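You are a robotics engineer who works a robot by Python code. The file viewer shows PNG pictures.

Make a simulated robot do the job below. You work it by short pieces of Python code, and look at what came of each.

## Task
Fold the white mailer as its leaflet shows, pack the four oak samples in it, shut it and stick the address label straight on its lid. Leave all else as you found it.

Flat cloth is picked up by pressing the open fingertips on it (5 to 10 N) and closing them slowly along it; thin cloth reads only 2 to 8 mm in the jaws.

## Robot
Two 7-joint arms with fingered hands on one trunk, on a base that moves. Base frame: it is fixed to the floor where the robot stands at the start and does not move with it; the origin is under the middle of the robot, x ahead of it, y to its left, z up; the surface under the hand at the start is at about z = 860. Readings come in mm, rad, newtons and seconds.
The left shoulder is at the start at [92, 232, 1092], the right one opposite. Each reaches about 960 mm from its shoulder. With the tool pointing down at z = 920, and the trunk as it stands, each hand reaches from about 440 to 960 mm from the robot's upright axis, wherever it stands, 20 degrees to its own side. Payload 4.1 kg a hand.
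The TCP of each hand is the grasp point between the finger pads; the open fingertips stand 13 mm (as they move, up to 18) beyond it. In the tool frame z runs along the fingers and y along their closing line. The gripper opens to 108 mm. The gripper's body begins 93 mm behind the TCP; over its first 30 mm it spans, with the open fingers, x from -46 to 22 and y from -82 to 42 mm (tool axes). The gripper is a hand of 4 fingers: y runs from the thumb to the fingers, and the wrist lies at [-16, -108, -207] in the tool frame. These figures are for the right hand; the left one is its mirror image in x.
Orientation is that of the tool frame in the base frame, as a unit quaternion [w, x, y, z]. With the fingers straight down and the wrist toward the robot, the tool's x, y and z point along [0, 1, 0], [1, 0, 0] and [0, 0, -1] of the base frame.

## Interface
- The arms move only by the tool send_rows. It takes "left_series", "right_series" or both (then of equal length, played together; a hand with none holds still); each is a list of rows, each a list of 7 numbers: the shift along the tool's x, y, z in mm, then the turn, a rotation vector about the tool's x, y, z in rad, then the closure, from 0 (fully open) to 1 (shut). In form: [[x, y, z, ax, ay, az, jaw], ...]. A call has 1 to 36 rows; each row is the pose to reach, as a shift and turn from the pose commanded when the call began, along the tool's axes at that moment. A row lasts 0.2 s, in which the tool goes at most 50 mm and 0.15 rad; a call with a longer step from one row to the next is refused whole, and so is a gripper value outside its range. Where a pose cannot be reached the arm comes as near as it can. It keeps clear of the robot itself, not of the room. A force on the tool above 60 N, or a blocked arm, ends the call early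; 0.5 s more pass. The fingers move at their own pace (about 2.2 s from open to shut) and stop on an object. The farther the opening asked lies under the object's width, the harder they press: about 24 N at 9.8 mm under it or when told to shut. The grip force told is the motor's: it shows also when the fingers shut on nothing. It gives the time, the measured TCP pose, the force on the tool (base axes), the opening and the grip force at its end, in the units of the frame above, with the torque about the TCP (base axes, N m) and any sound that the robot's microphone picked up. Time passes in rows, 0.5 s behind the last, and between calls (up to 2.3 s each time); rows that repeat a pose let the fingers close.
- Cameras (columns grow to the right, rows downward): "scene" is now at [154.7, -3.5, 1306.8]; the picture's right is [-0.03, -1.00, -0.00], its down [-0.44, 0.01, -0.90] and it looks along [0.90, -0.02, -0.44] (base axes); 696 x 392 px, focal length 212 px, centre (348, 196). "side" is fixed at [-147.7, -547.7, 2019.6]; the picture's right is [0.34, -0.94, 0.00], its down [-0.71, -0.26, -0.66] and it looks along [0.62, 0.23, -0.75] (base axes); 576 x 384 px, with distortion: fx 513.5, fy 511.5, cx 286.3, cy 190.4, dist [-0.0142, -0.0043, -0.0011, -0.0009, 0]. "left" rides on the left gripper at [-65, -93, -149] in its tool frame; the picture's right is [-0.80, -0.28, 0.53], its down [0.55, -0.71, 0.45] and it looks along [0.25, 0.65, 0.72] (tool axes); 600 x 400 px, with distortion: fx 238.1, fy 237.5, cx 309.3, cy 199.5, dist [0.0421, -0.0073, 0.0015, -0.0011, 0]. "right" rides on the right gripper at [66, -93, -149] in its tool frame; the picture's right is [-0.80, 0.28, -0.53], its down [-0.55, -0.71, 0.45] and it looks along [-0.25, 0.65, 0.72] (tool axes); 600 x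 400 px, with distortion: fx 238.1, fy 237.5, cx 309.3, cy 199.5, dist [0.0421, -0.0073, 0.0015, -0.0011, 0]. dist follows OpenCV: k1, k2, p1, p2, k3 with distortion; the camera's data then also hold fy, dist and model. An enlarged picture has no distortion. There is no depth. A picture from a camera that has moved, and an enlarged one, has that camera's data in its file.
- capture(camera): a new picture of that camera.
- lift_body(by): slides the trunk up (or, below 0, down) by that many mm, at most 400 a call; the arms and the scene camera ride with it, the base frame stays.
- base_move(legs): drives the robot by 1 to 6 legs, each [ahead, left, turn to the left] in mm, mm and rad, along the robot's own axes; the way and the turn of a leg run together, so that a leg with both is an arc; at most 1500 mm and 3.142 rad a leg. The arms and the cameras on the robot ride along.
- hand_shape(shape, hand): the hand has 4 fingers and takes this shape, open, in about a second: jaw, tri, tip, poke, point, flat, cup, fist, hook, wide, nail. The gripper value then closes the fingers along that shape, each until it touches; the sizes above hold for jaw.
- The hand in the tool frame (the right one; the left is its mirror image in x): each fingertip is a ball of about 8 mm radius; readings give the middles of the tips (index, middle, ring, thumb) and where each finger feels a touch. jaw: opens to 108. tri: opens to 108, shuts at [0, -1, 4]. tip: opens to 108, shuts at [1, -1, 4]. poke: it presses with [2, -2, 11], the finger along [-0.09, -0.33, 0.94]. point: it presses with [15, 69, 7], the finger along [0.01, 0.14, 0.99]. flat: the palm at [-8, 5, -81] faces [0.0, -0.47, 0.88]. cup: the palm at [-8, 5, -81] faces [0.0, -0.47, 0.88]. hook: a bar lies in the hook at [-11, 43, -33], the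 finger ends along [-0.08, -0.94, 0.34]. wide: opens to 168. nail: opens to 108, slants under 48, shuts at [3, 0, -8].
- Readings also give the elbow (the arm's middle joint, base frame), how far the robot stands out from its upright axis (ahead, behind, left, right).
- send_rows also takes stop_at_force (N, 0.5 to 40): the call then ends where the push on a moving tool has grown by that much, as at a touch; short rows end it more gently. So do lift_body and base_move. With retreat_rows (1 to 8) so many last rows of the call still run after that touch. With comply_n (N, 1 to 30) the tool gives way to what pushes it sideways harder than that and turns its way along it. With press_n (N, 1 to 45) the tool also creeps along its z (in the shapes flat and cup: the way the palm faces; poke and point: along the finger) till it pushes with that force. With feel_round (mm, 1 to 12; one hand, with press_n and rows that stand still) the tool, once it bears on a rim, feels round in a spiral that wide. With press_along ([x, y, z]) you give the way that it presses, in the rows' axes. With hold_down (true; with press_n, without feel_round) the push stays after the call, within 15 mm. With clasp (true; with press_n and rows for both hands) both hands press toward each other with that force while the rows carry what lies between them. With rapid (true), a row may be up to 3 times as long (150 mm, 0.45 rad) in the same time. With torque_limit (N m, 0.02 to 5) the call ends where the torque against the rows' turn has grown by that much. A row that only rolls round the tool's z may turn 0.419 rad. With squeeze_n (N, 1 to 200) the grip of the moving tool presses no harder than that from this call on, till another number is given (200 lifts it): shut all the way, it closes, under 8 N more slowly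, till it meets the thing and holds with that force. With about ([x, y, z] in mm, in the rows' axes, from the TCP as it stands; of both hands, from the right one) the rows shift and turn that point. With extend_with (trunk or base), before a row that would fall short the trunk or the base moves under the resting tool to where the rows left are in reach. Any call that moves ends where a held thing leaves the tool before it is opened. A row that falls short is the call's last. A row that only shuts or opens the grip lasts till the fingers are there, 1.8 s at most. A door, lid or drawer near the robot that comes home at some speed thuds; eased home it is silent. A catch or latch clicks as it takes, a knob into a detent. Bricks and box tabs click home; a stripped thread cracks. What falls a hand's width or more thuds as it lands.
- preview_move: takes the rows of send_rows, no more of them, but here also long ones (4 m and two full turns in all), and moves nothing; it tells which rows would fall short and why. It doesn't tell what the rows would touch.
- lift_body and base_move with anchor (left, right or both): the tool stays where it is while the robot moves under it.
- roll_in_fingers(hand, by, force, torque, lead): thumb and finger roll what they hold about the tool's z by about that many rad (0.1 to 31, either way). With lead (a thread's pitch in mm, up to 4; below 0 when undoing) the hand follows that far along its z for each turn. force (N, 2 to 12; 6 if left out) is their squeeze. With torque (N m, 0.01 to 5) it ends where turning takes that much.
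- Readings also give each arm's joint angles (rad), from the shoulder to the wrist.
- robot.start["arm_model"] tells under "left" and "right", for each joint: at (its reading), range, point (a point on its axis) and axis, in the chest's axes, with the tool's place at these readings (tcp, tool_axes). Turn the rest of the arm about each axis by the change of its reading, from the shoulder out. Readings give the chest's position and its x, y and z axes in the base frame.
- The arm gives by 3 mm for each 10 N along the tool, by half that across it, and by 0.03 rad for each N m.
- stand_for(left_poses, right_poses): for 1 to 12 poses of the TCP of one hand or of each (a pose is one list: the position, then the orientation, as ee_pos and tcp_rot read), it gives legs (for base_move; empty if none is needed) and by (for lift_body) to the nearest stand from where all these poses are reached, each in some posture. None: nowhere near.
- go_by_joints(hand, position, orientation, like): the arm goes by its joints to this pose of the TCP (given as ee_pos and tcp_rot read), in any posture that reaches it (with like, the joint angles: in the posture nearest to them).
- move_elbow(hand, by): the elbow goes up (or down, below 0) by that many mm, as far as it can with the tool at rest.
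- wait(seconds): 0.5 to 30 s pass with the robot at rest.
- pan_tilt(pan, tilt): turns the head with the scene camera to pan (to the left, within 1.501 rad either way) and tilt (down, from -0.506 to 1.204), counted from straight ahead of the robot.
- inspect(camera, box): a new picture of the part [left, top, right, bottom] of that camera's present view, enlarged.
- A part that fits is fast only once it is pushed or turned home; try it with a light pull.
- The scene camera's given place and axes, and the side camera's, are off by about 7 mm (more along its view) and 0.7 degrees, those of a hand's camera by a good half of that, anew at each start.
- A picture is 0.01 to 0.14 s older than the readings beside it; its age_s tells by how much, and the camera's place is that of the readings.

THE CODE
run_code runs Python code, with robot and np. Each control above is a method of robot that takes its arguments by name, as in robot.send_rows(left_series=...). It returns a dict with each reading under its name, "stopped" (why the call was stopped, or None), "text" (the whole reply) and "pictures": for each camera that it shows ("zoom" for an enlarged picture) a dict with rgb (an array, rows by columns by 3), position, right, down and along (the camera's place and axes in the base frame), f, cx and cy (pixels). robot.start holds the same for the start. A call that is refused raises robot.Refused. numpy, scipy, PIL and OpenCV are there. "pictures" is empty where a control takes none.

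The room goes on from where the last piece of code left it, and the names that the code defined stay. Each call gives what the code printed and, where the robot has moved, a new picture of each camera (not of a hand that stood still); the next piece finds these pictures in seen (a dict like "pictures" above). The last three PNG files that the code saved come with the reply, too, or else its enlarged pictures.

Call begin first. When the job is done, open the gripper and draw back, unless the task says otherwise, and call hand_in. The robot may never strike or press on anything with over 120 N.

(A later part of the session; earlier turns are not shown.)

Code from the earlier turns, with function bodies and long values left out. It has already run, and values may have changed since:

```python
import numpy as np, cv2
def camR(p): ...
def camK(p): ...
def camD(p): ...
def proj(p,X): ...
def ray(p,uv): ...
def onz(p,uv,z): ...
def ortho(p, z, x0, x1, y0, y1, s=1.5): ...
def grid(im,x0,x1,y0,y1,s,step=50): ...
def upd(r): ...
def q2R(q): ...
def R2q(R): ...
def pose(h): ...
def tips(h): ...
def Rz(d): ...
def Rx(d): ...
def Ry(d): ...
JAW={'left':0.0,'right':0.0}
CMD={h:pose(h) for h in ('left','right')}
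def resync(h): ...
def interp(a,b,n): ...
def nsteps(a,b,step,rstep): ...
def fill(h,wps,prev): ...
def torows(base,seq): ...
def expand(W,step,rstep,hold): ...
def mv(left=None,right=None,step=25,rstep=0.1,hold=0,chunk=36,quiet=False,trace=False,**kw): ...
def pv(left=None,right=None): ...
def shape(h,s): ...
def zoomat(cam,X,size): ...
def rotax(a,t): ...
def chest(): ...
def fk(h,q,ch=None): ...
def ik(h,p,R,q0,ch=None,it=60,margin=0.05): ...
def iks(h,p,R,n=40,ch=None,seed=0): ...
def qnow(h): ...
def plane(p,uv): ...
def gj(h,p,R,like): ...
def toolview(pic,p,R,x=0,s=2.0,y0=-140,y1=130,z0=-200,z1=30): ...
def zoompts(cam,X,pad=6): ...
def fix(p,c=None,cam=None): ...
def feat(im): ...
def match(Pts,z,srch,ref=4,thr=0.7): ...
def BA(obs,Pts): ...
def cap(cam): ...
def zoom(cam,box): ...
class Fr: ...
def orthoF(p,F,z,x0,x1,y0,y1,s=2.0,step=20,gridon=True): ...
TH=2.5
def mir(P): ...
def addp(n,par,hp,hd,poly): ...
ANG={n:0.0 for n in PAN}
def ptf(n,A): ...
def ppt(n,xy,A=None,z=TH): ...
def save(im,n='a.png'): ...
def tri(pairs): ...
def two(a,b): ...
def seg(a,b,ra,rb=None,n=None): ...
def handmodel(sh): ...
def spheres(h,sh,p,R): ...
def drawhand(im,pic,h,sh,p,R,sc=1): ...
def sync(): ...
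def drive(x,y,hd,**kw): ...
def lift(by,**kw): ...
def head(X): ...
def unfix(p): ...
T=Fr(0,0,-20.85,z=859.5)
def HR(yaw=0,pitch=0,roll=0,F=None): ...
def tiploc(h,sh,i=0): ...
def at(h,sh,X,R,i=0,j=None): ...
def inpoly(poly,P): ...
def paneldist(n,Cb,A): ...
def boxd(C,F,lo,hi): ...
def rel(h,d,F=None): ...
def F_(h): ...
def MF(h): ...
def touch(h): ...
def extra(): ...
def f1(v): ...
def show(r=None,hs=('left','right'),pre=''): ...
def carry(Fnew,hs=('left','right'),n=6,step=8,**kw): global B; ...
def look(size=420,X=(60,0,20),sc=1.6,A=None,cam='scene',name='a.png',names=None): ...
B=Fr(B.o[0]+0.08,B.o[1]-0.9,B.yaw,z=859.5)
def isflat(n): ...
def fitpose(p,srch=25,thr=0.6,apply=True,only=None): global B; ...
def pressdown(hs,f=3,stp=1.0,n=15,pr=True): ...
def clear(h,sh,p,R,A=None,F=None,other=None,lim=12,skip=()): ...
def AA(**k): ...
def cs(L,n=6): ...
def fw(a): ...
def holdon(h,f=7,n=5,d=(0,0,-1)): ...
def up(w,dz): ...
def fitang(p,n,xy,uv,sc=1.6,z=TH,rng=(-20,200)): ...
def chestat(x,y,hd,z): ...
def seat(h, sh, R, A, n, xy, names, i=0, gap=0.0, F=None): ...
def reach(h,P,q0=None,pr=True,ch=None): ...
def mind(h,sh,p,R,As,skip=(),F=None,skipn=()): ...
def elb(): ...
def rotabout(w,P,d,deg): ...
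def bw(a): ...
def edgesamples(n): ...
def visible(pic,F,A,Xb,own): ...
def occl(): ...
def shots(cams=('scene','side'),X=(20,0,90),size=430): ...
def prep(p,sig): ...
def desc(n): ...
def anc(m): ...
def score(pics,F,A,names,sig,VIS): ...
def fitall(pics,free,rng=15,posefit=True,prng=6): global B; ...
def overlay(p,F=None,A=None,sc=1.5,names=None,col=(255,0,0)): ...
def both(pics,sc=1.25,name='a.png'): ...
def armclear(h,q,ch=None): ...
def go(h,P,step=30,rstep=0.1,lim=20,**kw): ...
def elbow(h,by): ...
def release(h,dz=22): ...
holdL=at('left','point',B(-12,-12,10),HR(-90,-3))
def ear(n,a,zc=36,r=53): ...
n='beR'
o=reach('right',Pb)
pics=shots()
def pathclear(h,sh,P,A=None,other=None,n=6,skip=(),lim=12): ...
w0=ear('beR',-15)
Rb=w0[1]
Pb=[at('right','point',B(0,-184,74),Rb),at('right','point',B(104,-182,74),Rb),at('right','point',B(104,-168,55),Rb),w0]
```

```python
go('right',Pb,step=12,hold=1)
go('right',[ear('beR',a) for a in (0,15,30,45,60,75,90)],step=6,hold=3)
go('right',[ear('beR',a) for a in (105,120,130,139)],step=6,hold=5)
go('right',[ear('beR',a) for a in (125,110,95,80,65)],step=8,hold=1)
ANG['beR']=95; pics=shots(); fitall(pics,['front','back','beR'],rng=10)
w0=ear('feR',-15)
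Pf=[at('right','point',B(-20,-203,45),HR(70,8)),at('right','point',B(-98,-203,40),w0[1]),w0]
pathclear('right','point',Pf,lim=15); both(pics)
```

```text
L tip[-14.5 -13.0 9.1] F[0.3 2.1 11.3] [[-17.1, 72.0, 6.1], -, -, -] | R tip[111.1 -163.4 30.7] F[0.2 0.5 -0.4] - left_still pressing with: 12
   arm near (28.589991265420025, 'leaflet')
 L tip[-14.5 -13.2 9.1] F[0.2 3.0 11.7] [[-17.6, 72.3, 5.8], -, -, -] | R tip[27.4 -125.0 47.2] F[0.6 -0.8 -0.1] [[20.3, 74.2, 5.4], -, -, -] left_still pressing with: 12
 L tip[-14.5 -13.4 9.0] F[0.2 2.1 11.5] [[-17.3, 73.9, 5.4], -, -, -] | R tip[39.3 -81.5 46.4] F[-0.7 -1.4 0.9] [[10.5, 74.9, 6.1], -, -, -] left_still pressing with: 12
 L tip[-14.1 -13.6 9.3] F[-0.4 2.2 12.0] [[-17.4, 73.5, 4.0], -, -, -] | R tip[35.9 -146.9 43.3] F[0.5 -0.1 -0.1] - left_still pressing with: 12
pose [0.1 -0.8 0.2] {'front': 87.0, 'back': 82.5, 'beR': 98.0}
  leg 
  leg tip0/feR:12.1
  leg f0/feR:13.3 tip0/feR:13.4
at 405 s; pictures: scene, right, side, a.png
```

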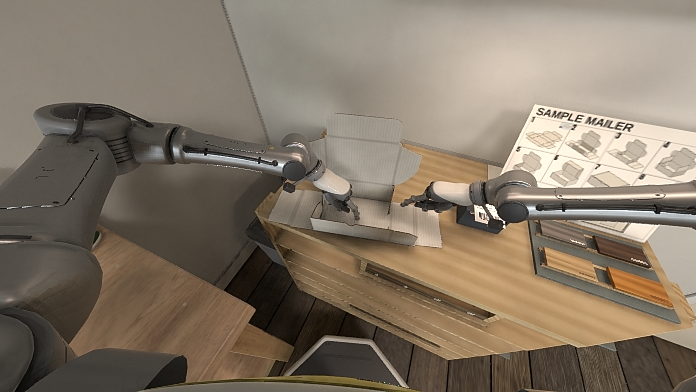

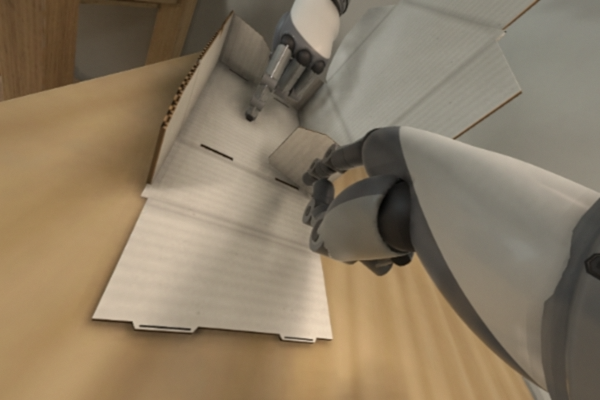

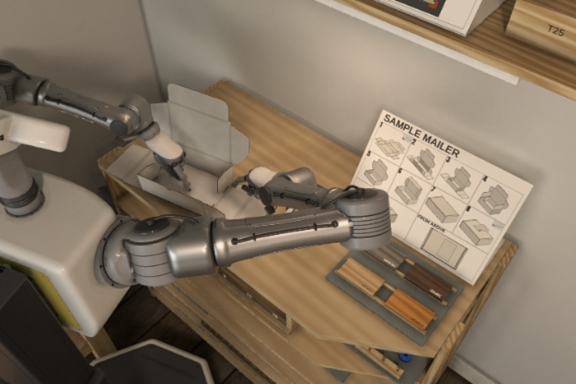

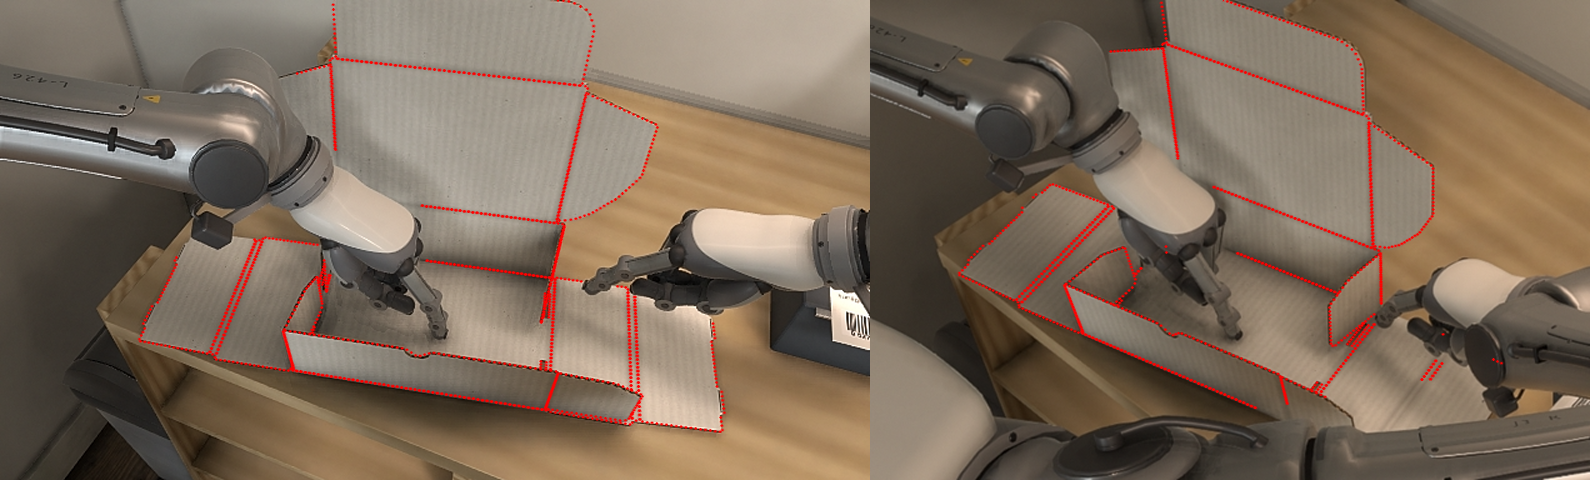

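```python
go('right',Pf,step=12,hold=1)
go('right',[ear('feR',a) for a in (0,15,30,45,60,75,90)],step=6,hold=3)
go('right',[ear('feR',a) for a in (105,120,130,139)],step=6,hold=5)
go('right',[ear('feR',a) for a in (125,110,95,80,65)],step=8,hold=1)
go('right',[rel('right',[-40,-70,120])],step=15)
ANG['feR']=96; pics=shots(); fitall(pics,['front','back','beR','feR','beL','feL','lid'],rng=8); both(pics); elb()
print(T.inv(B.o),B.yaw-T.yaw,[f1(T.inv(B(x,y,0))) for x,y in ((-70,264),(70,264),(-70,-264),(70,-264))])
```

```text
L tip[-14.0 -12.8 9.1] F[0.2 3.3 12.8] [[-16.5, 72.4, 4.5], -, -, -] | R tip[-100.9 -164.3 34.6] F[-0.2 0.3 0.7] - left_still pressing with: 12
 L tip[-14.1 -12.6 9.2] F[-0.0 2.3 12.4] [[-17.0, 72.8, 5.7], -, -, -] | R tip[-24.2 -125.3 39.3] F[-0.1 -1.2 -0.0] [[20.1, 73.1, 5.3], -, -, -] left_still pressing with: 12
 L tip[-14.2 -13.2 9.2] F[-0.2 0.8 11.4] [[-17.2, 72.4, 5.0], -, -, -] | R tip[-34.8 -80.8 39.6] F[0.5 -1.1 0.0] [[19.7, 73.9, 5.2], -, -, -] left_still pressing with: 12
 L tip[-14.2 -13.1 9.2] F[-0.3 0.2 12.0] [[-17.3, 72.1, 5.6], -, -, -] | R tip[-34.3 -147.1 39.6] F[0.6 0.1 0.4] - left_still pressing with: 12
 L tip[-14.0 -12.9 9.4] F[-1.1 2.2 12.4] [[-17.0, 71.5, 5.9], -, -, -] | R tip[-75.2 -215.2 159.2] F[-0.3 1.1 -0.1] - left_still pressing with: 12
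pose [-0.8 0.0 -0.0] {'front': 87.0, 'back': 80.5, 'beR': 97.0, 'feR': 96.0, 'beL': 96.0, 'feL': 99.0, 'lid': 4.0}
elbows T [377. 712. 342.] [ 463. -367.  479.] [ 1.267  0.915 -1.513  2.018  1.597 -0.686 -0.421] [ 1.485  1.82  -1.925  2.276 -0.927  0.384  2.203]
[630.787 329.878   0.   ] 13.52624527032788 ['[501.0 570.2 0.0]', '[637.1 602.9 0.0]', '[624.5 56.8 0.0]', '[760.6 89.6 0.0]']
at 424 s; pictures: scene, right, left, side, a.png
```

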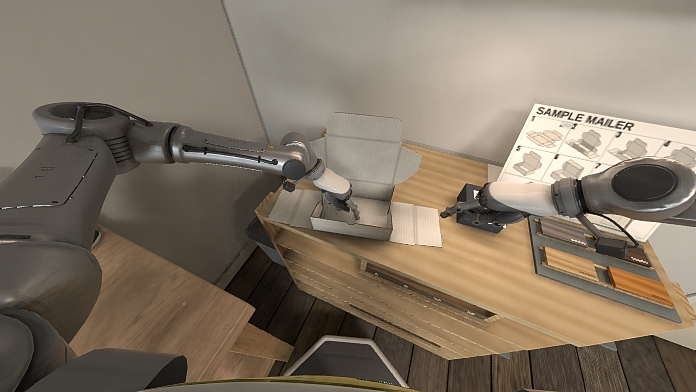

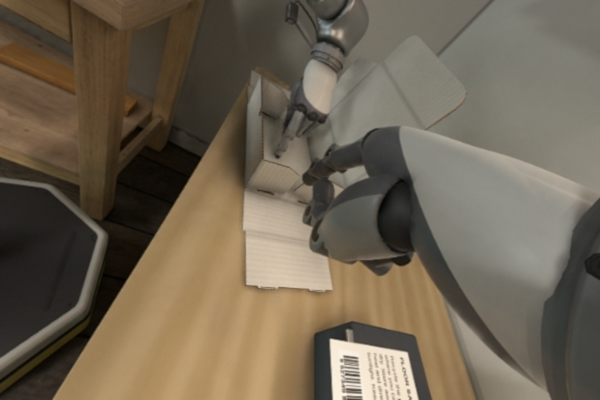

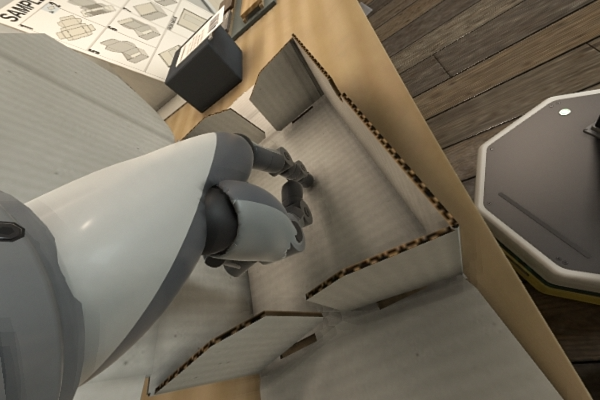

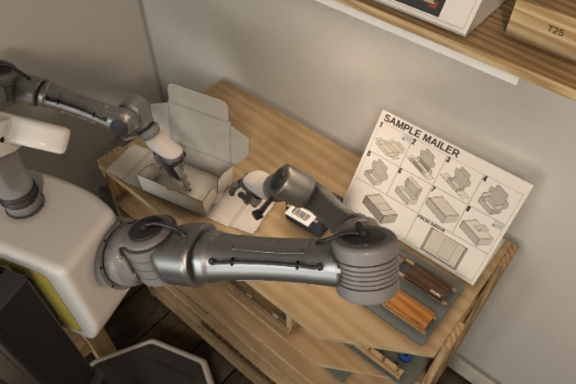

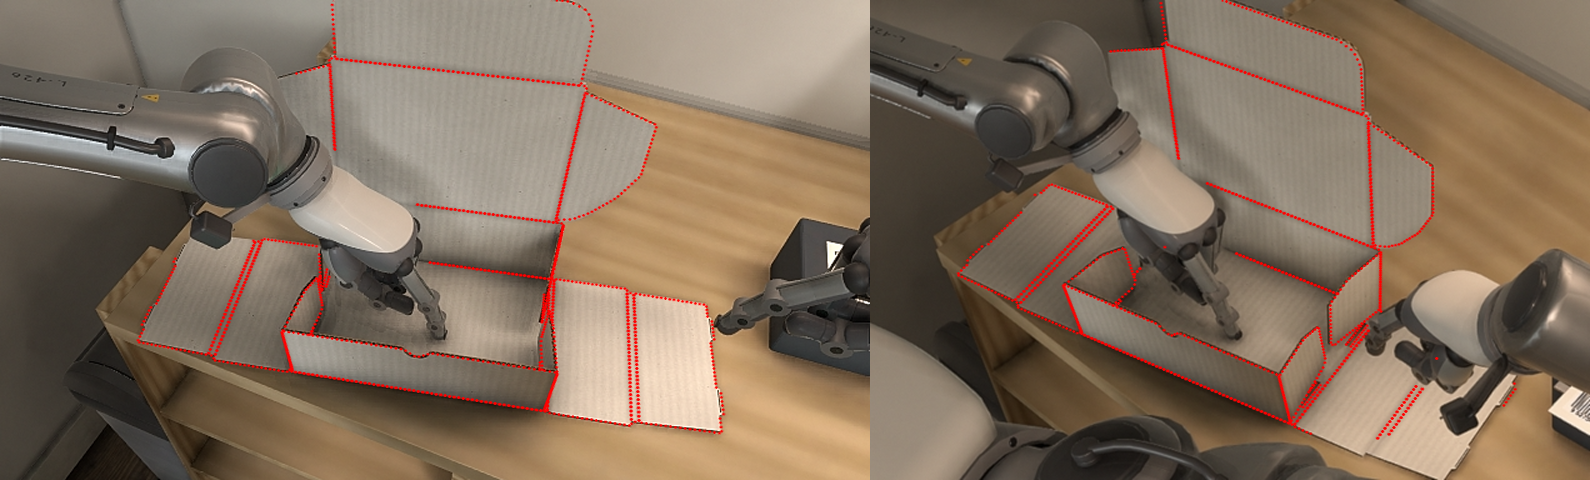

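```python
release('left')
go('left',[rel('left',[0,0,100])],step=15)
go('left',[(B(-40,20,190),HR(-45,0))],quiet=True); shape('left','jaw')
pics=shots(); fitall(pics,['front','back'],rng=5)
xw=ppt('front',(-74.5-50,0,TH/2))[0]; print(xw)
for yy,R_ in ((-45,HR(0,0,-10)),(-45,HR(0,0,0)),(-45,HR(0,0,-20))):
    pin=(B(xw[0],yy,55),R_,0.55); print(cs(clear('left','jaw1',*pin[:2],lim=10))); o=reach('left',[up(pin,80),pin]); pv(left=[up(pin,80),pin])
```

```text
L tip[-14.6 -9.8 124.5] F[-0.8 -0.1 0.2] - | R tip[-73.4 -215.5 158.2] F[-0.2 0.2 0.6] - 
pose [0.1 -0.0 -0.2] {'front': 87.0, 'back': 80.5}
[-77.117   0.     51.181]
tip3/front:-1.8 tip1/front:-1.4 tip2/front:-1.3 tip0/front:-1.2 f0/front:-0.1 th/front:3.3
   ik 4.1 0.01 [ 2.28  0.46 -2.39  2.46  0.43 -0.85  2.95] elbow T [440. 467. 628.] wrist T [454. 293. 336.]
   ik 0.1 0.0 [ 2.02  0.39 -2.39  2.4   0.33 -1.04  2.95] elbow T [491. 485. 534.] wrist T [449. 294. 256.]
every row is in reach
left fingertips at the last pose, as now bent (base frame): [[683.0, 32.0, 912.0], [683.0, 51.0, 908.0], [677.0, 70.0, 907.0], [568.0, 63.0, 910.0]]
tip3/front:-1.8 tip0/front:-1.3 tip1/front:-1.3 tip2/front:-1.1 f0/front:-0.1 th/front:3.3
   ik 0.0 0.0 [ 2.33  0.39 -2.3   2.46  0.72 -0.91  2.75] elbow T [440. 433. 636.] wrist T [457. 259. 342.]
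   ik 0.0 0.0 [ 2.12  0.28 -2.35  2.38  0.58 -1.03  2.85] elbow T [491. 428. 556.] wrist T [457. 259. 262.]
every row is in reach
left fingertips at the last pose, as now bent (base frame): [[683.0, 32.0, 910.0], [683.0, 52.0, 910.0], [677.0, 71.0, 912.0], [568.0, 64.0, 911.0]]
tip3/front:-1.8 tip2/front:-1.6 tip1/front:-1.4 tip0/front:-1.1 f0/front:0.0 th/front:3.3
   ik 8.7 0.02 [ 2.1   0.62 -2.35  2.46  0.24 -0.9   2.95] elbow T [444. 549. 580.] wrist T [452. 328. 323.]
   ik 0.0 0.0 [ 1.85  0.54 -2.36  2.4   0.11 -1.07  2.95] elbow T [482. 558. 488.] wrist T [441. 327. 244.]
every row is in reach
left fingertips at the last pose, as now bent (base frame): [[683.0, 32.0, 913.0], [683.0, 50.0, 907.0], [677.0, 68.0, 902.0], [568.0, 63.0, 909.0]]
at 431 s; pictures: scene, left, side, 493_zoom.png, 495_zoom.png
```

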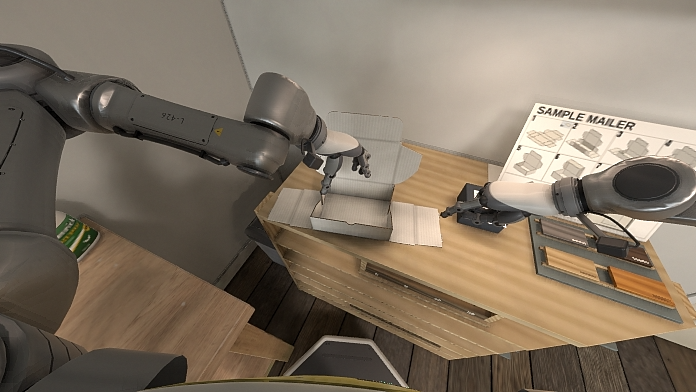

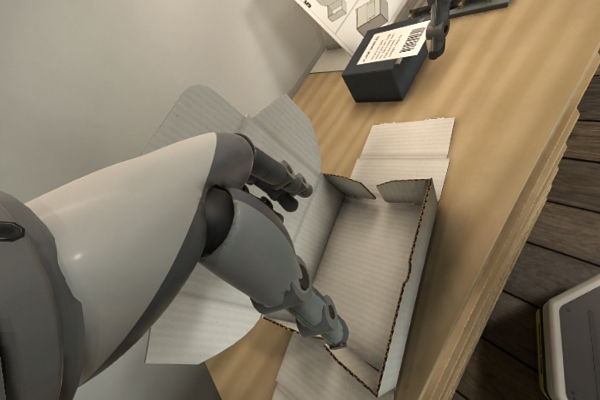

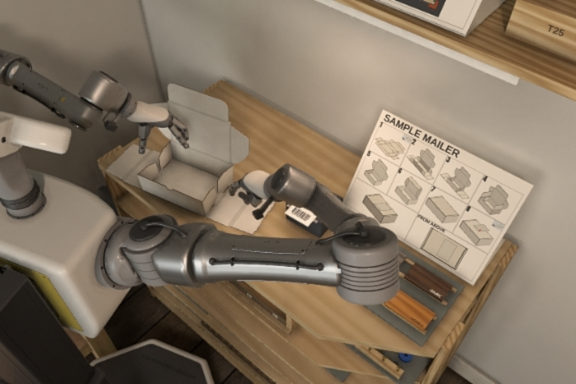

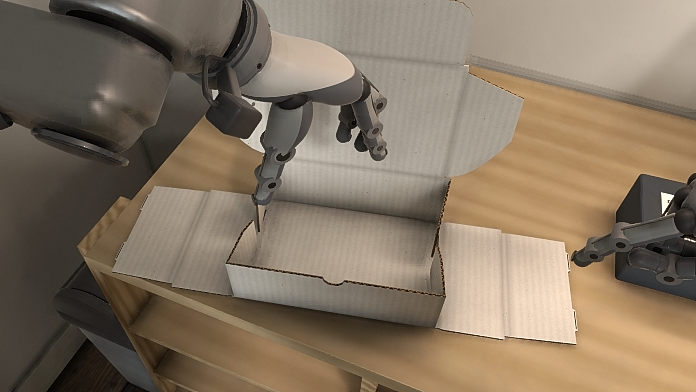

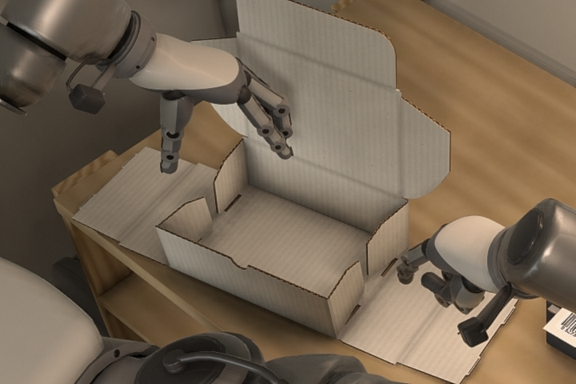

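```python
t=T(60,145,0); drive(t[0],t[1],-7); head(B(0,0,50)); elb()
pics=shots(); fitall(pics,['front','back'],rng=5)
pin=(B(-77,-45,55),HR(0,0,-8),0.55); o=reach('left',[up(pin,80),pin]); 
go('left',[up(pin,110),up(pin,40)],hold=1); go('left',[pin],step=10,hold=2)
mv(left=[(None,None,1.0)],hold=6,squeeze_n=14); elb()
```

```text
base [111.1, 109.7, -0.114] None 
elbows T [329. 693. 416.] [ 347. -406.  478.] [ 1.452  1.035 -1.386  2.473  0.993 -1.025  1.052] [ 1.489  1.822 -1.925  2.278 -0.927  0.389  2.206]
pose [0.0 0.0 0.1] {'front': 87.0, 'back': 80.5}
   ik 0.1 0.0 [ 1.33  0.73 -1.42  2.37  0.7  -1.58  1.97] elbow T [397. 624. 337.] wrist T [451. 287. 338.]
   ik 0.0 0.0 [ 1.21  0.68 -1.55  2.28  0.49 -1.51  1.98] elbow T [388. 621. 282.] wrist T [451. 287. 258.]
 L tip[-47.1 -53.1 92.3] F[0.6 0.6 -0.2] - w48.0 g0.0 | R tip[-161.0 -245.5 159.5] F[0.0 0.6 0.4] - 
 L tip[-48.4 -53.9 52.1] F[-0.3 -0.3 -0.3] - w48.0 g0.0 | R tip[-160.9 -245.5 159.3] F[0.2 -0.3 0.3] - 
 L tip[-75.4 -54.4 54.2] F[-0.1 -0.1 0.0] [[-8.3, -0.3, 2.6], [9.3, -0.9, 4.0], [27.0, -2.6, -0.1], [-1.7, -2.7, 2.4]] w1.0 g14.4 | R tip[-160.9 -245.4 159.3] F[-0.0 -0.0 0.1] - 
elbows T [390. 622. 285.] [ 344. -407.  475.] [ 1.222  0.691 -1.567  2.304  0.487 -1.511  2.004] [ 1.494  1.824 -1.923  2.278 -0.93   0.394  2.213]
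at 442 s; pictures: scene, right, left, side, 503_zoom.png, 505_zoom.png
```

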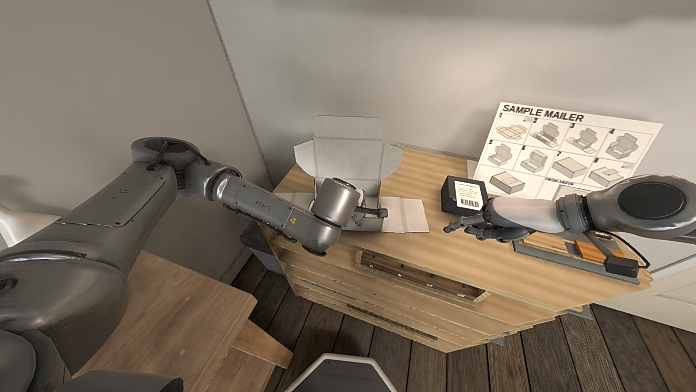

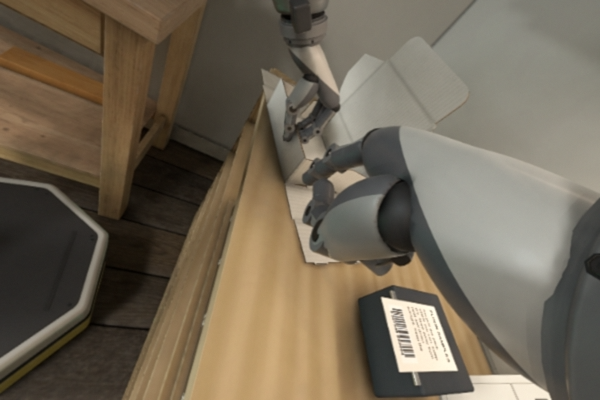

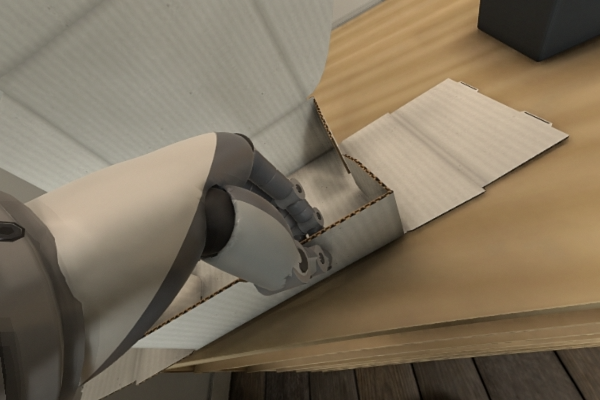

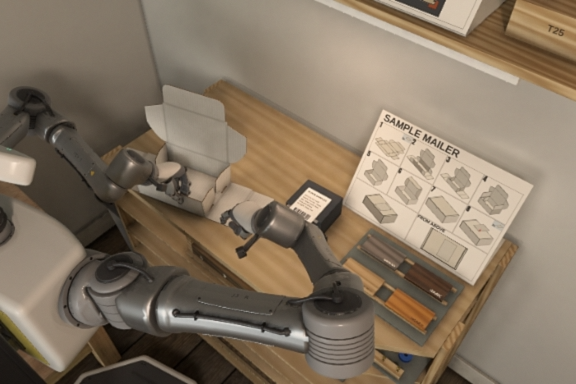

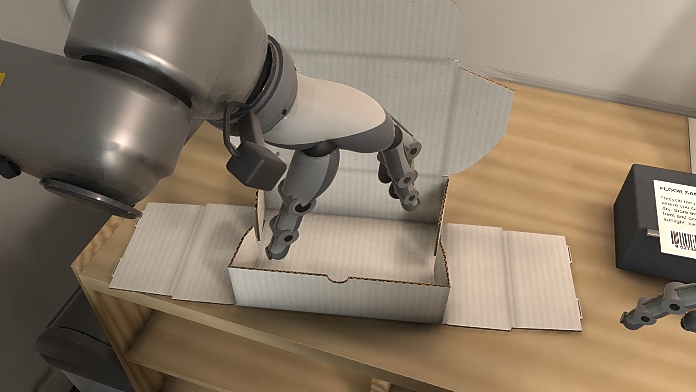

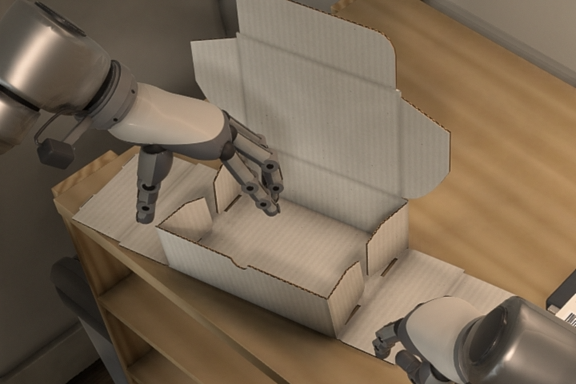

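```python
t=T(618,345,0); carry(Fr(t[0],t[1],T.yaw+3,z=B.o[2]),hs=('left',),n=4,step=5,rstep=0.03)
shape('right','flat')
pics=shots(); fitall(pics,['front','back'],rng=6); both(pics,name='b.png')
g0=CMD['left']; pv0=B(0,264,0); ax=B.R@np.array([-1.,0,0])
go('left',[rotabout(g0,pv0,ax,a) for a in (2.5,5,7.5)],step=6,hold=2)
Rf=HR(90,10); wf=at('right','flat',B(-22,-292,16),Rf,i=1)
print(cs(clear('right','flat',*wf[:2],lim=25))); o=reach('right',[up(wf,100),wf])
go('right',[up(wf,110),up(wf,30)],hold=1); go('right',[up(wf,2)],step=6,hold=2); print(B.inv(tips('right')))
p=zoomat('scene',B(0,-200,30),260); save(p['rgb'])
```

```text
L tip[-72.7 -53.9 54.4] F[0.2 0.1 -0.1] [[-8.3, 1.0, 3.0], [9.2, -1.0, 4.6], [26.7, -2.5, -0.6], [0.1, -3.0, 2.4]] w0.3 g13.9 | R tip[-101.7 -286.3 159.3] F[0.2 0.0 0.4] - 
pose [-11.5 7.3 6.2] {'front': 88.0, 'back': 80.5}
 L tip[-67.0 -44.1 95.2] F[-0.1 -0.2 -0.5] [[-8.1, 1.0, 1.1], [8.5, -0.8, 3.2], [27.0, -3.4, -1.0], [0.2, -2.3, 2.8]] w1.3 g14.1 | R tip[-106.9 -251.6 189.7] F[0.1 0.3 0.4] - 
tip1/table:8.0 tip2/table:9.2 tip3/table:9.6 th/table:10.5 tip0/table:15.8 f1/table:16.6
   ik 0.1 0.0 [ 1.24  1.52 -1.82  1.74 -0.37  0.79  1.29] elbow T [ 441. -366.  423.] wrist T [ 676. -185.  265.]
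   ik 0.0 0.0 [ 1.05  1.38 -1.81  1.63 -0.28  0.71  1.1 ] elbow T [ 463. -351.  366.] wrist T [ 676. -185.  165.]
 L tip[-66.7 -44.5 95.3] F[-0.4 0.0 -1.0] [[-7.7, 1.0, 2.9], [9.3, -1.2, 2.9], [27.3, -3.7, -0.3], [0.4, -2.7, 4.4]] w0.2 g14.0 | R tip[-48.8 -299.3 55.5] F[0.5 -0.1 0.1] - 
 L tip[-66.6 -43.6 94.8] F[-0.1 -0.1 -0.6] [[-7.4, -0.4, 1.9], [7.2, -2.5, 3.5], [26.8, -2.9, -1.3], [-0.5, -4.3, 3.4]] w1.3 g14.0 | R tip[-47.8 -299.5 27.5] F[0.2 -0.4 -0.1] - 
[[ -47.848 -299.546   27.483]
 [ -21.47  -288.631   24.15 ]
 [   1.849 -298.213   28.019]
 [ -47.438 -350.202   22.172]]
at 453 s; pictures: scene, right, left, side, b.png, a.png
```

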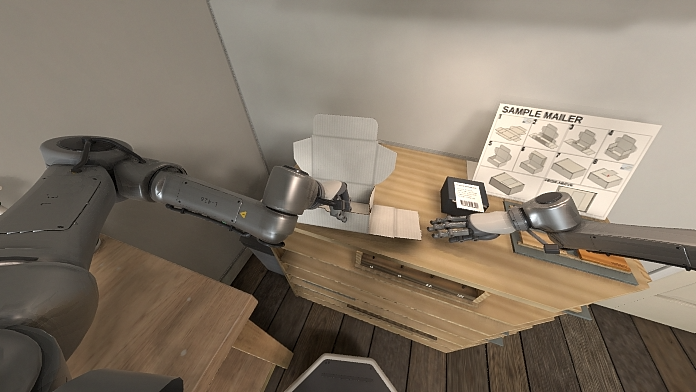

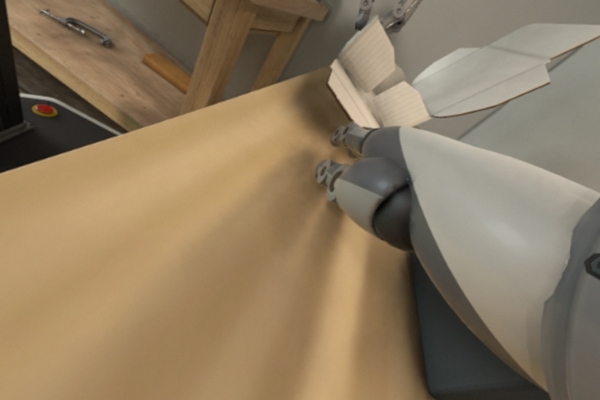

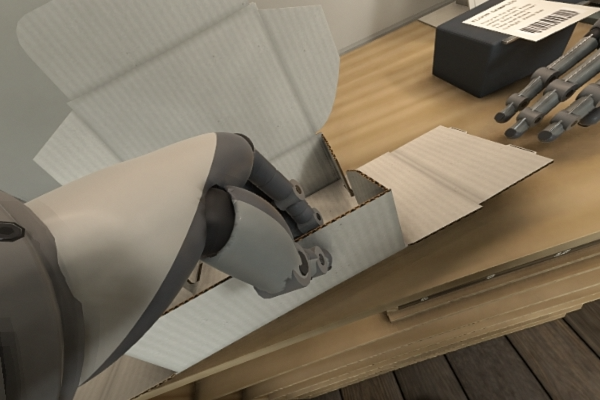

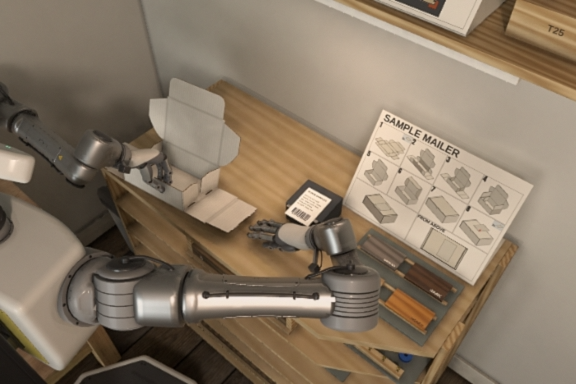

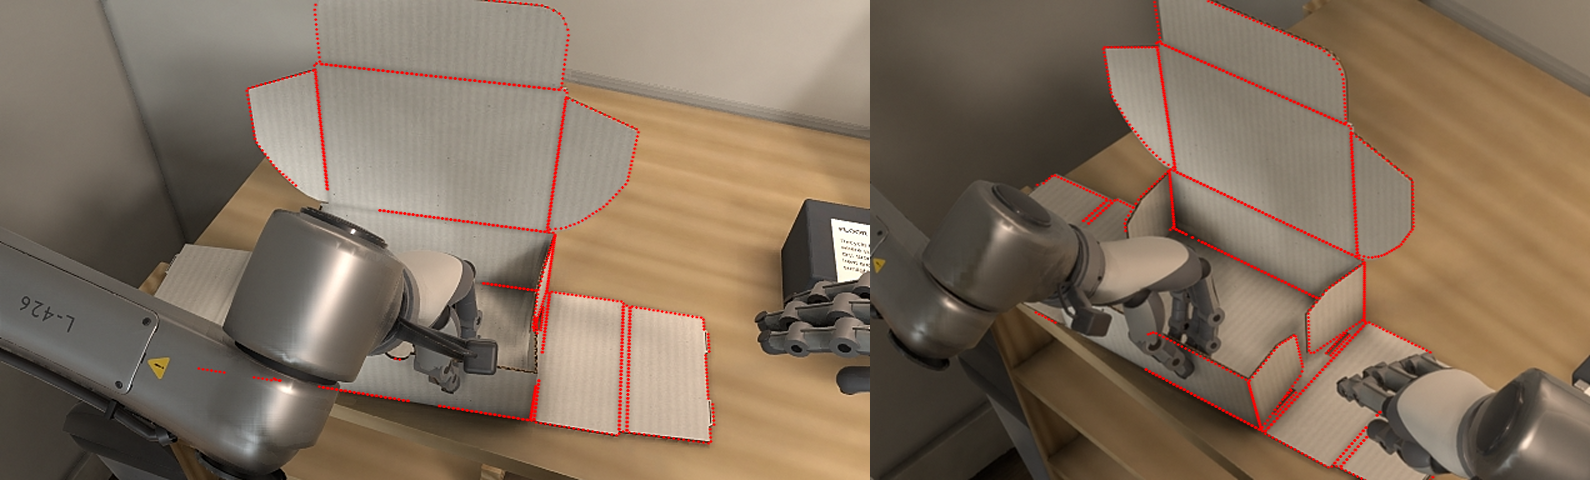

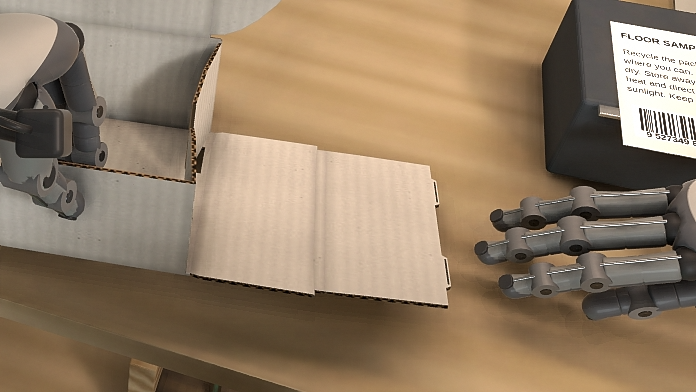

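```python
pl=cap('left')
for a,b in [((447,305),(553,160)),((430,166),(439,125)),((189,274),(404,246))]:
    print(f1(B.inv(tri([(p,a),(pl,b)]))))
print(T.inv(B.o),B.yaw-T.yaw)
```

```text
[-82.1 -253.2 47.0]
[52.1 -258.3 10.9]
[-81.4 -105.9 35.5]
[606.262 351.61    0.   ] 9.202124106274544
at 453 s; pictures: none, as the robot has not moved
```

```python
g2=rotabout(g0,pv0,ax,7.5); go('left',[up(g2,18)],step=5,hold=1)
go('right',[at('right','flat',B(-52,-290,14),Rf,i=1)],step=6,hold=1)
mv(right=[at('right','flat',B(-52,-212,14),Rf,i=1)],step=6,hold=2,stop_at_force=3)
p=zoomat('scene',B(0,-200,30),260); save(p['rgb'],'b.png')
mv(left=[g2]+[rotabout(up(g0,1),pv0,ax,a) for a in (5,2.5)],step=5,hold=2)
p=zoomat('scene',B(0,-200,30),260); save(p['rgb'])
```

```text
L tip[-68.1 -43.8 112.4] F[0.6 -0.5 0.3] [[-7.8, 1.3, 2.2], [8.6, -2.9, 2.5], [27.1, -4.1, -0.8], [0.3, -4.0, 4.1]] w1.0 g13.9 | R tip[-47.8 -299.6 27.6] F[-0.3 0.3 0.5] - 
 L tip[-68.0 -43.8 112.2] F[0.2 0.5 -0.8] [[-7.7, 1.5, 2.2], [7.8, -2.4, 2.7], [27.4, -3.6, 0.4], [0.0, -3.9, 3.6]] w1.0 g13.8 | R tip[-77.6 -297.4 22.8] F[0.5 0.6 -0.1] - 
 L tip[-68.0 -43.5 112.5] F[-0.0 0.2 0.1] [[-8.1, 0.9, 1.8], [7.6, -1.5, 2.9], [27.0, -4.0, -1.2], [1.0, -4.5, 3.5]] w1.0 g14.1 | R tip[-77.9 -220.4 25.6] F[-0.0 0.2 -0.2] - 
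 L tip[-68.7 -48.6 66.8] F[-0.3 0.5 0.3] [[-7.8, -0.1, 2.1], [8.4, -2.6, 3.5], [26.7, -5.1, -0.9], [0.8, -3.4, 3.2]] w0.8 g13.8 | R tip[-77.5 -220.5 25.4] F[0.1 -0.1 -0.5] [-, [-11.6, 83.5, -67.0], -, -]
at 464 s; pictures: scene, right, left, side, b.png, a.png
```

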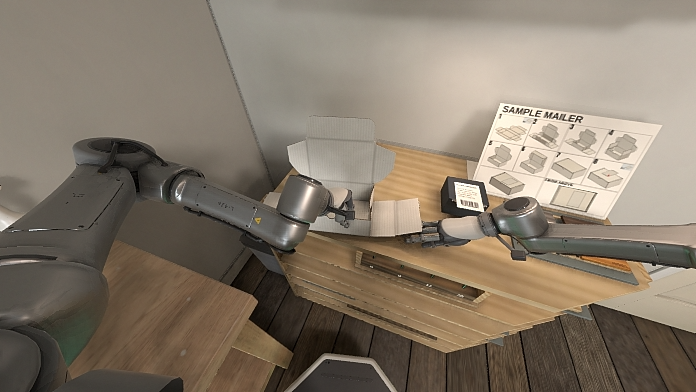

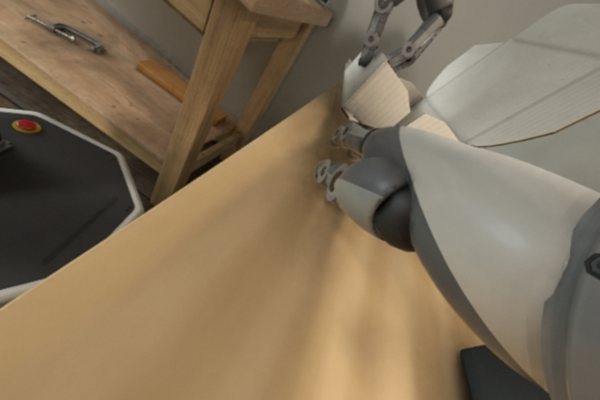

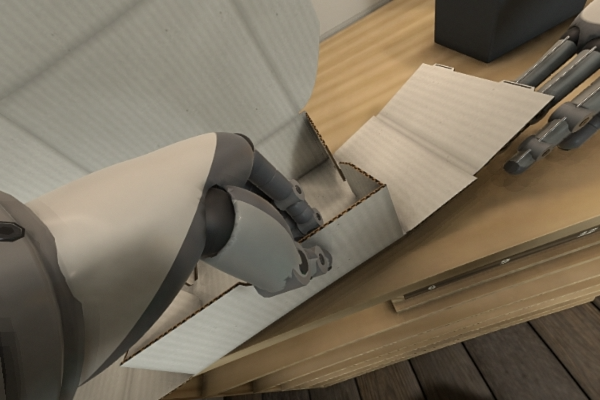

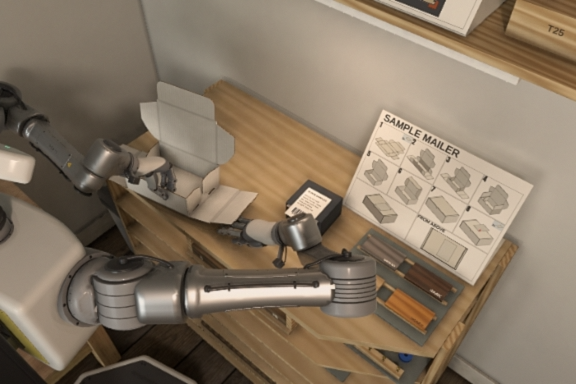

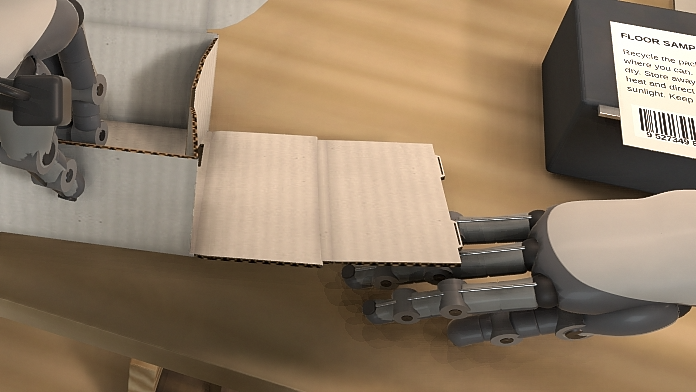

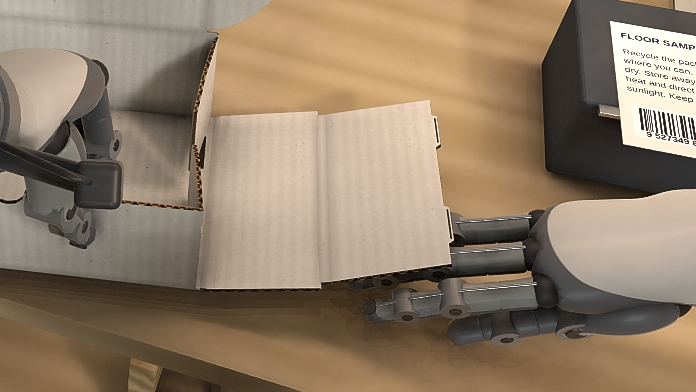

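```python
mv(right=[rel('right',[38,0,0])],step=5,hold=1)
mv(left=[up(g0,1)],step=4,hold=2)
mv(left=[(None,None,0.55)],hold=3,quiet=True); go('left',[rel('left',[0,0,70])],step=15)
go('left',[(B(-30,50,170),HR(-88,0),0)],quiet=True); shape('left','poke')
ANG.update(soR=14,stR=4,siR=4); pics=shots(); fitall(pics,['front','back','soR'],rng=8,prng=10); both(pics); elb()
```

```text
L tip[-68.7 -48.4 66.7] F[0.7 0.1 0.0] [[-8.1, 0.2, 3.3], [8.5, -1.7, 3.3], [27.1, -5.5, -0.8], [0.6, -3.3, 3.1]] w0.7 g13.8 | R tip[-39.2 -220.7 24.8] F[0.0 -0.5 -1.0] [-, [-10.6, 77.7, -67.3], -, -] 
 L tip[-69.8 -52.3 54.1] F[0.3 -0.2 1.3] [[-7.8, 1.4, 2.9], [9.6, -1.7, 4.3], [26.5, -5.2, 0.1], [0.5, -4.3, 2.7]] w0.2 g14.8 | R tip[-39.3 -220.8 24.6] F[-0.2 -0.0 -1.0] [-, [-11.2, 85.2, -63.8], -, -] 
 L tip[-42.2 -58.0 122.0] F[-0.5 0.4 0.5] - w46.1 g0.0 | R tip[-39.3 -220.8 24.9] F[0.4 -0.0 -0.1] [-, [-11.8, 79.8, -64.3], -, -] 
pose [-1.6 13.5 2.6] {'front': 91.0, 'back': 79.5, 'soR': 15.5}
elbows T [292. 709. 462.] [ 493. -320.  353.] [ 1.581  1.173 -1.492  2.068  2.084 -0.789 -0.613] [ 1.124  1.286 -1.817  1.714 -0.349  0.555  1.251]
at 477 s; pictures: scene, right, left, side, a.png
```

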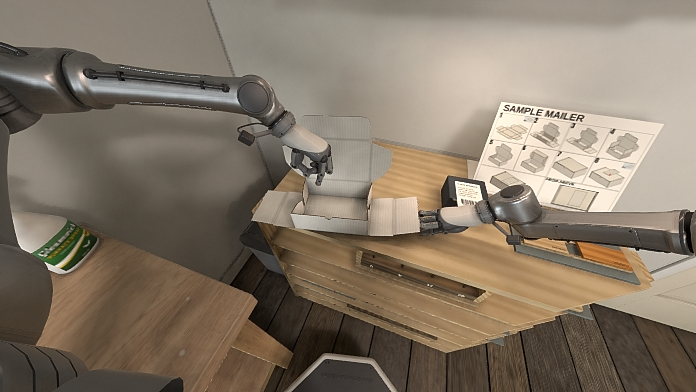

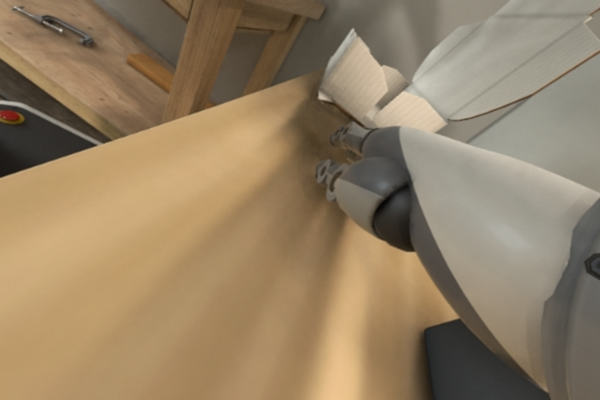

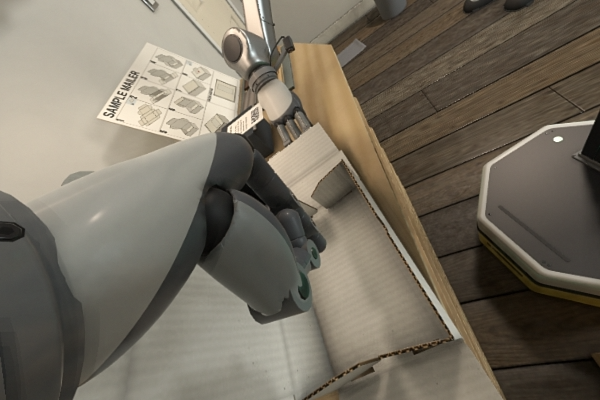

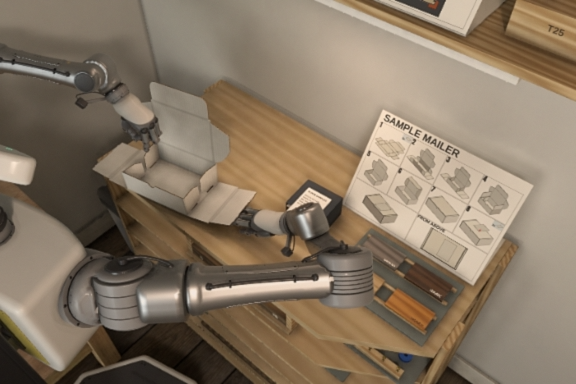

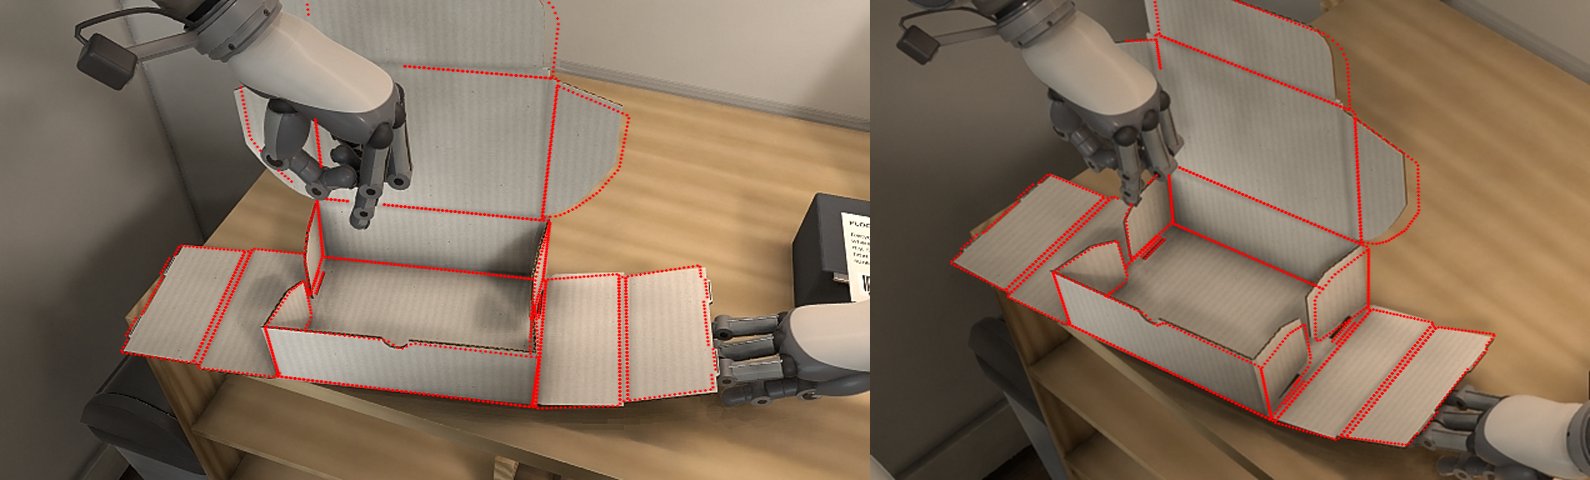

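```python
holdL=at('left','poke',B(-14,30,10.5),HR(-88,5))
print(cs(clear('left','poke',*holdL[:2],lim=20,skip=('tip0',))))
go('left',[up(holdL,100),up(holdL,18)],step=15,quiet=True); go('left',[up(holdL,1)],step=4,hold=1); holdon('left',15,n=8)
pics=shots(); fitall(pics,['front','back','soR'],rng=8)
def sw(a,s=-1,r=100):
    h='left' if s==1 else 'right'; k='L' if s==1 else 'R'; A=AA(**{'so'+k:a,'st'+k:3,'si'+k:3})
    return seat(h,'flat',HR(-s*90,np.interp(a,[20,45,90],[10,14,8])),A,'si'+k,(-5,s*(116+r)),['si'+k,'so'+k],i=1)
for a in (22,35,50,70,90): print(a,cs(clear('right','flat',*sw(a)[:2],A=AA(soR=a,stR=3,siR=3),other=('left','poke',*pose('left')))))
go('right',[sw(a) for a in (22,30,40,50)],step=5,hold=3)
go('right',[sw(a) for a in (60,70,78)],step=5,hold=3)
ANG['soR']=78; pics=shots(); fitall(pics,['front','back','soR','stR','feR','beR'],rng=8); both(pics)
```

```text
th/feL:7.5 f0/base:12.8 f0/table:15.3
 L tip[-14.9 30.4 12.4] F[-1.1 0.7 1.8] [[-5.1, 2.9, 12.0], -, -, -] | R tip[-48.6 -232.1 24.4] F[-0.0 0.1 -0.5] [-, [-10.4, 87.5, -59.8], -, -] 
hold L tip[-16.1 32.5 11.5] F[-0.3 -0.3 13.2] [[-4.6, 3.5, 11.1], -, -, -] | R tip[-49.6 -230.7 25.2] F[0.0 -0.1 -0.6] [-, [-10.1, 88.1, -57.4], -, -] left_still pressing with: 15
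pose [-2.8 2.0 -1.0] {'front': 91.5, 'back': 81.0, 'soR': 18.0}
22 f1/siR:0.0 f0/siR:0.3 tip0/siR:2.4 tip1/siR:3.4 f2/siR:4.8 tip2/siR:8.6
35 tip0/siR:0.0 tip1/siR:-0.0 f1/siR:1.6 f0/siR:2.8 tip2/siR:7.3 f2/siR:9.2
50 tip1/siR:-0.0 tip0/siR:3.2 f1/siR:5.7 f0/siR:9.2 tip2/siR:9.6
70 tip1/siR:-0.0 tip0/siR:6.3 f1/siR:9.7 tip2/siR:11.3
90 tip1/siR:0.0 tip0/siR:8.8 tip2/siR:11.9
 L tip[-15.9 30.0 12.2] F[-0.6 3.1 15.6] [[-4.8, 3.7, 11.6], -, -, -] | R tip[-29.9 -195.1 84.1] F[-0.1 -0.9 -0.7] [-, [-7.2, 124.7, -22.1], -, -] left_still pressing with: 15
 L tip[-13.7 29.3 12.1] F[-0.9 3.7 15.4] [[-4.7, 4.8, 12.2], -, -, -] | R tip[-31.6 -151.3 108.7] F[0.1 -0.9 -0.4] [-, [-7.4, 125.2, -23.1], -, -] left_still pressing with: 15
pose [0.1 -0.8 0.2] {'front': 91.5, 'back': 81.0, 'soR': 82.5, 'stR': 2.5, 'feR': 89.0, 'beR': 89.0}
at 492 s; pictures: scene, right, left, side, a.png
```

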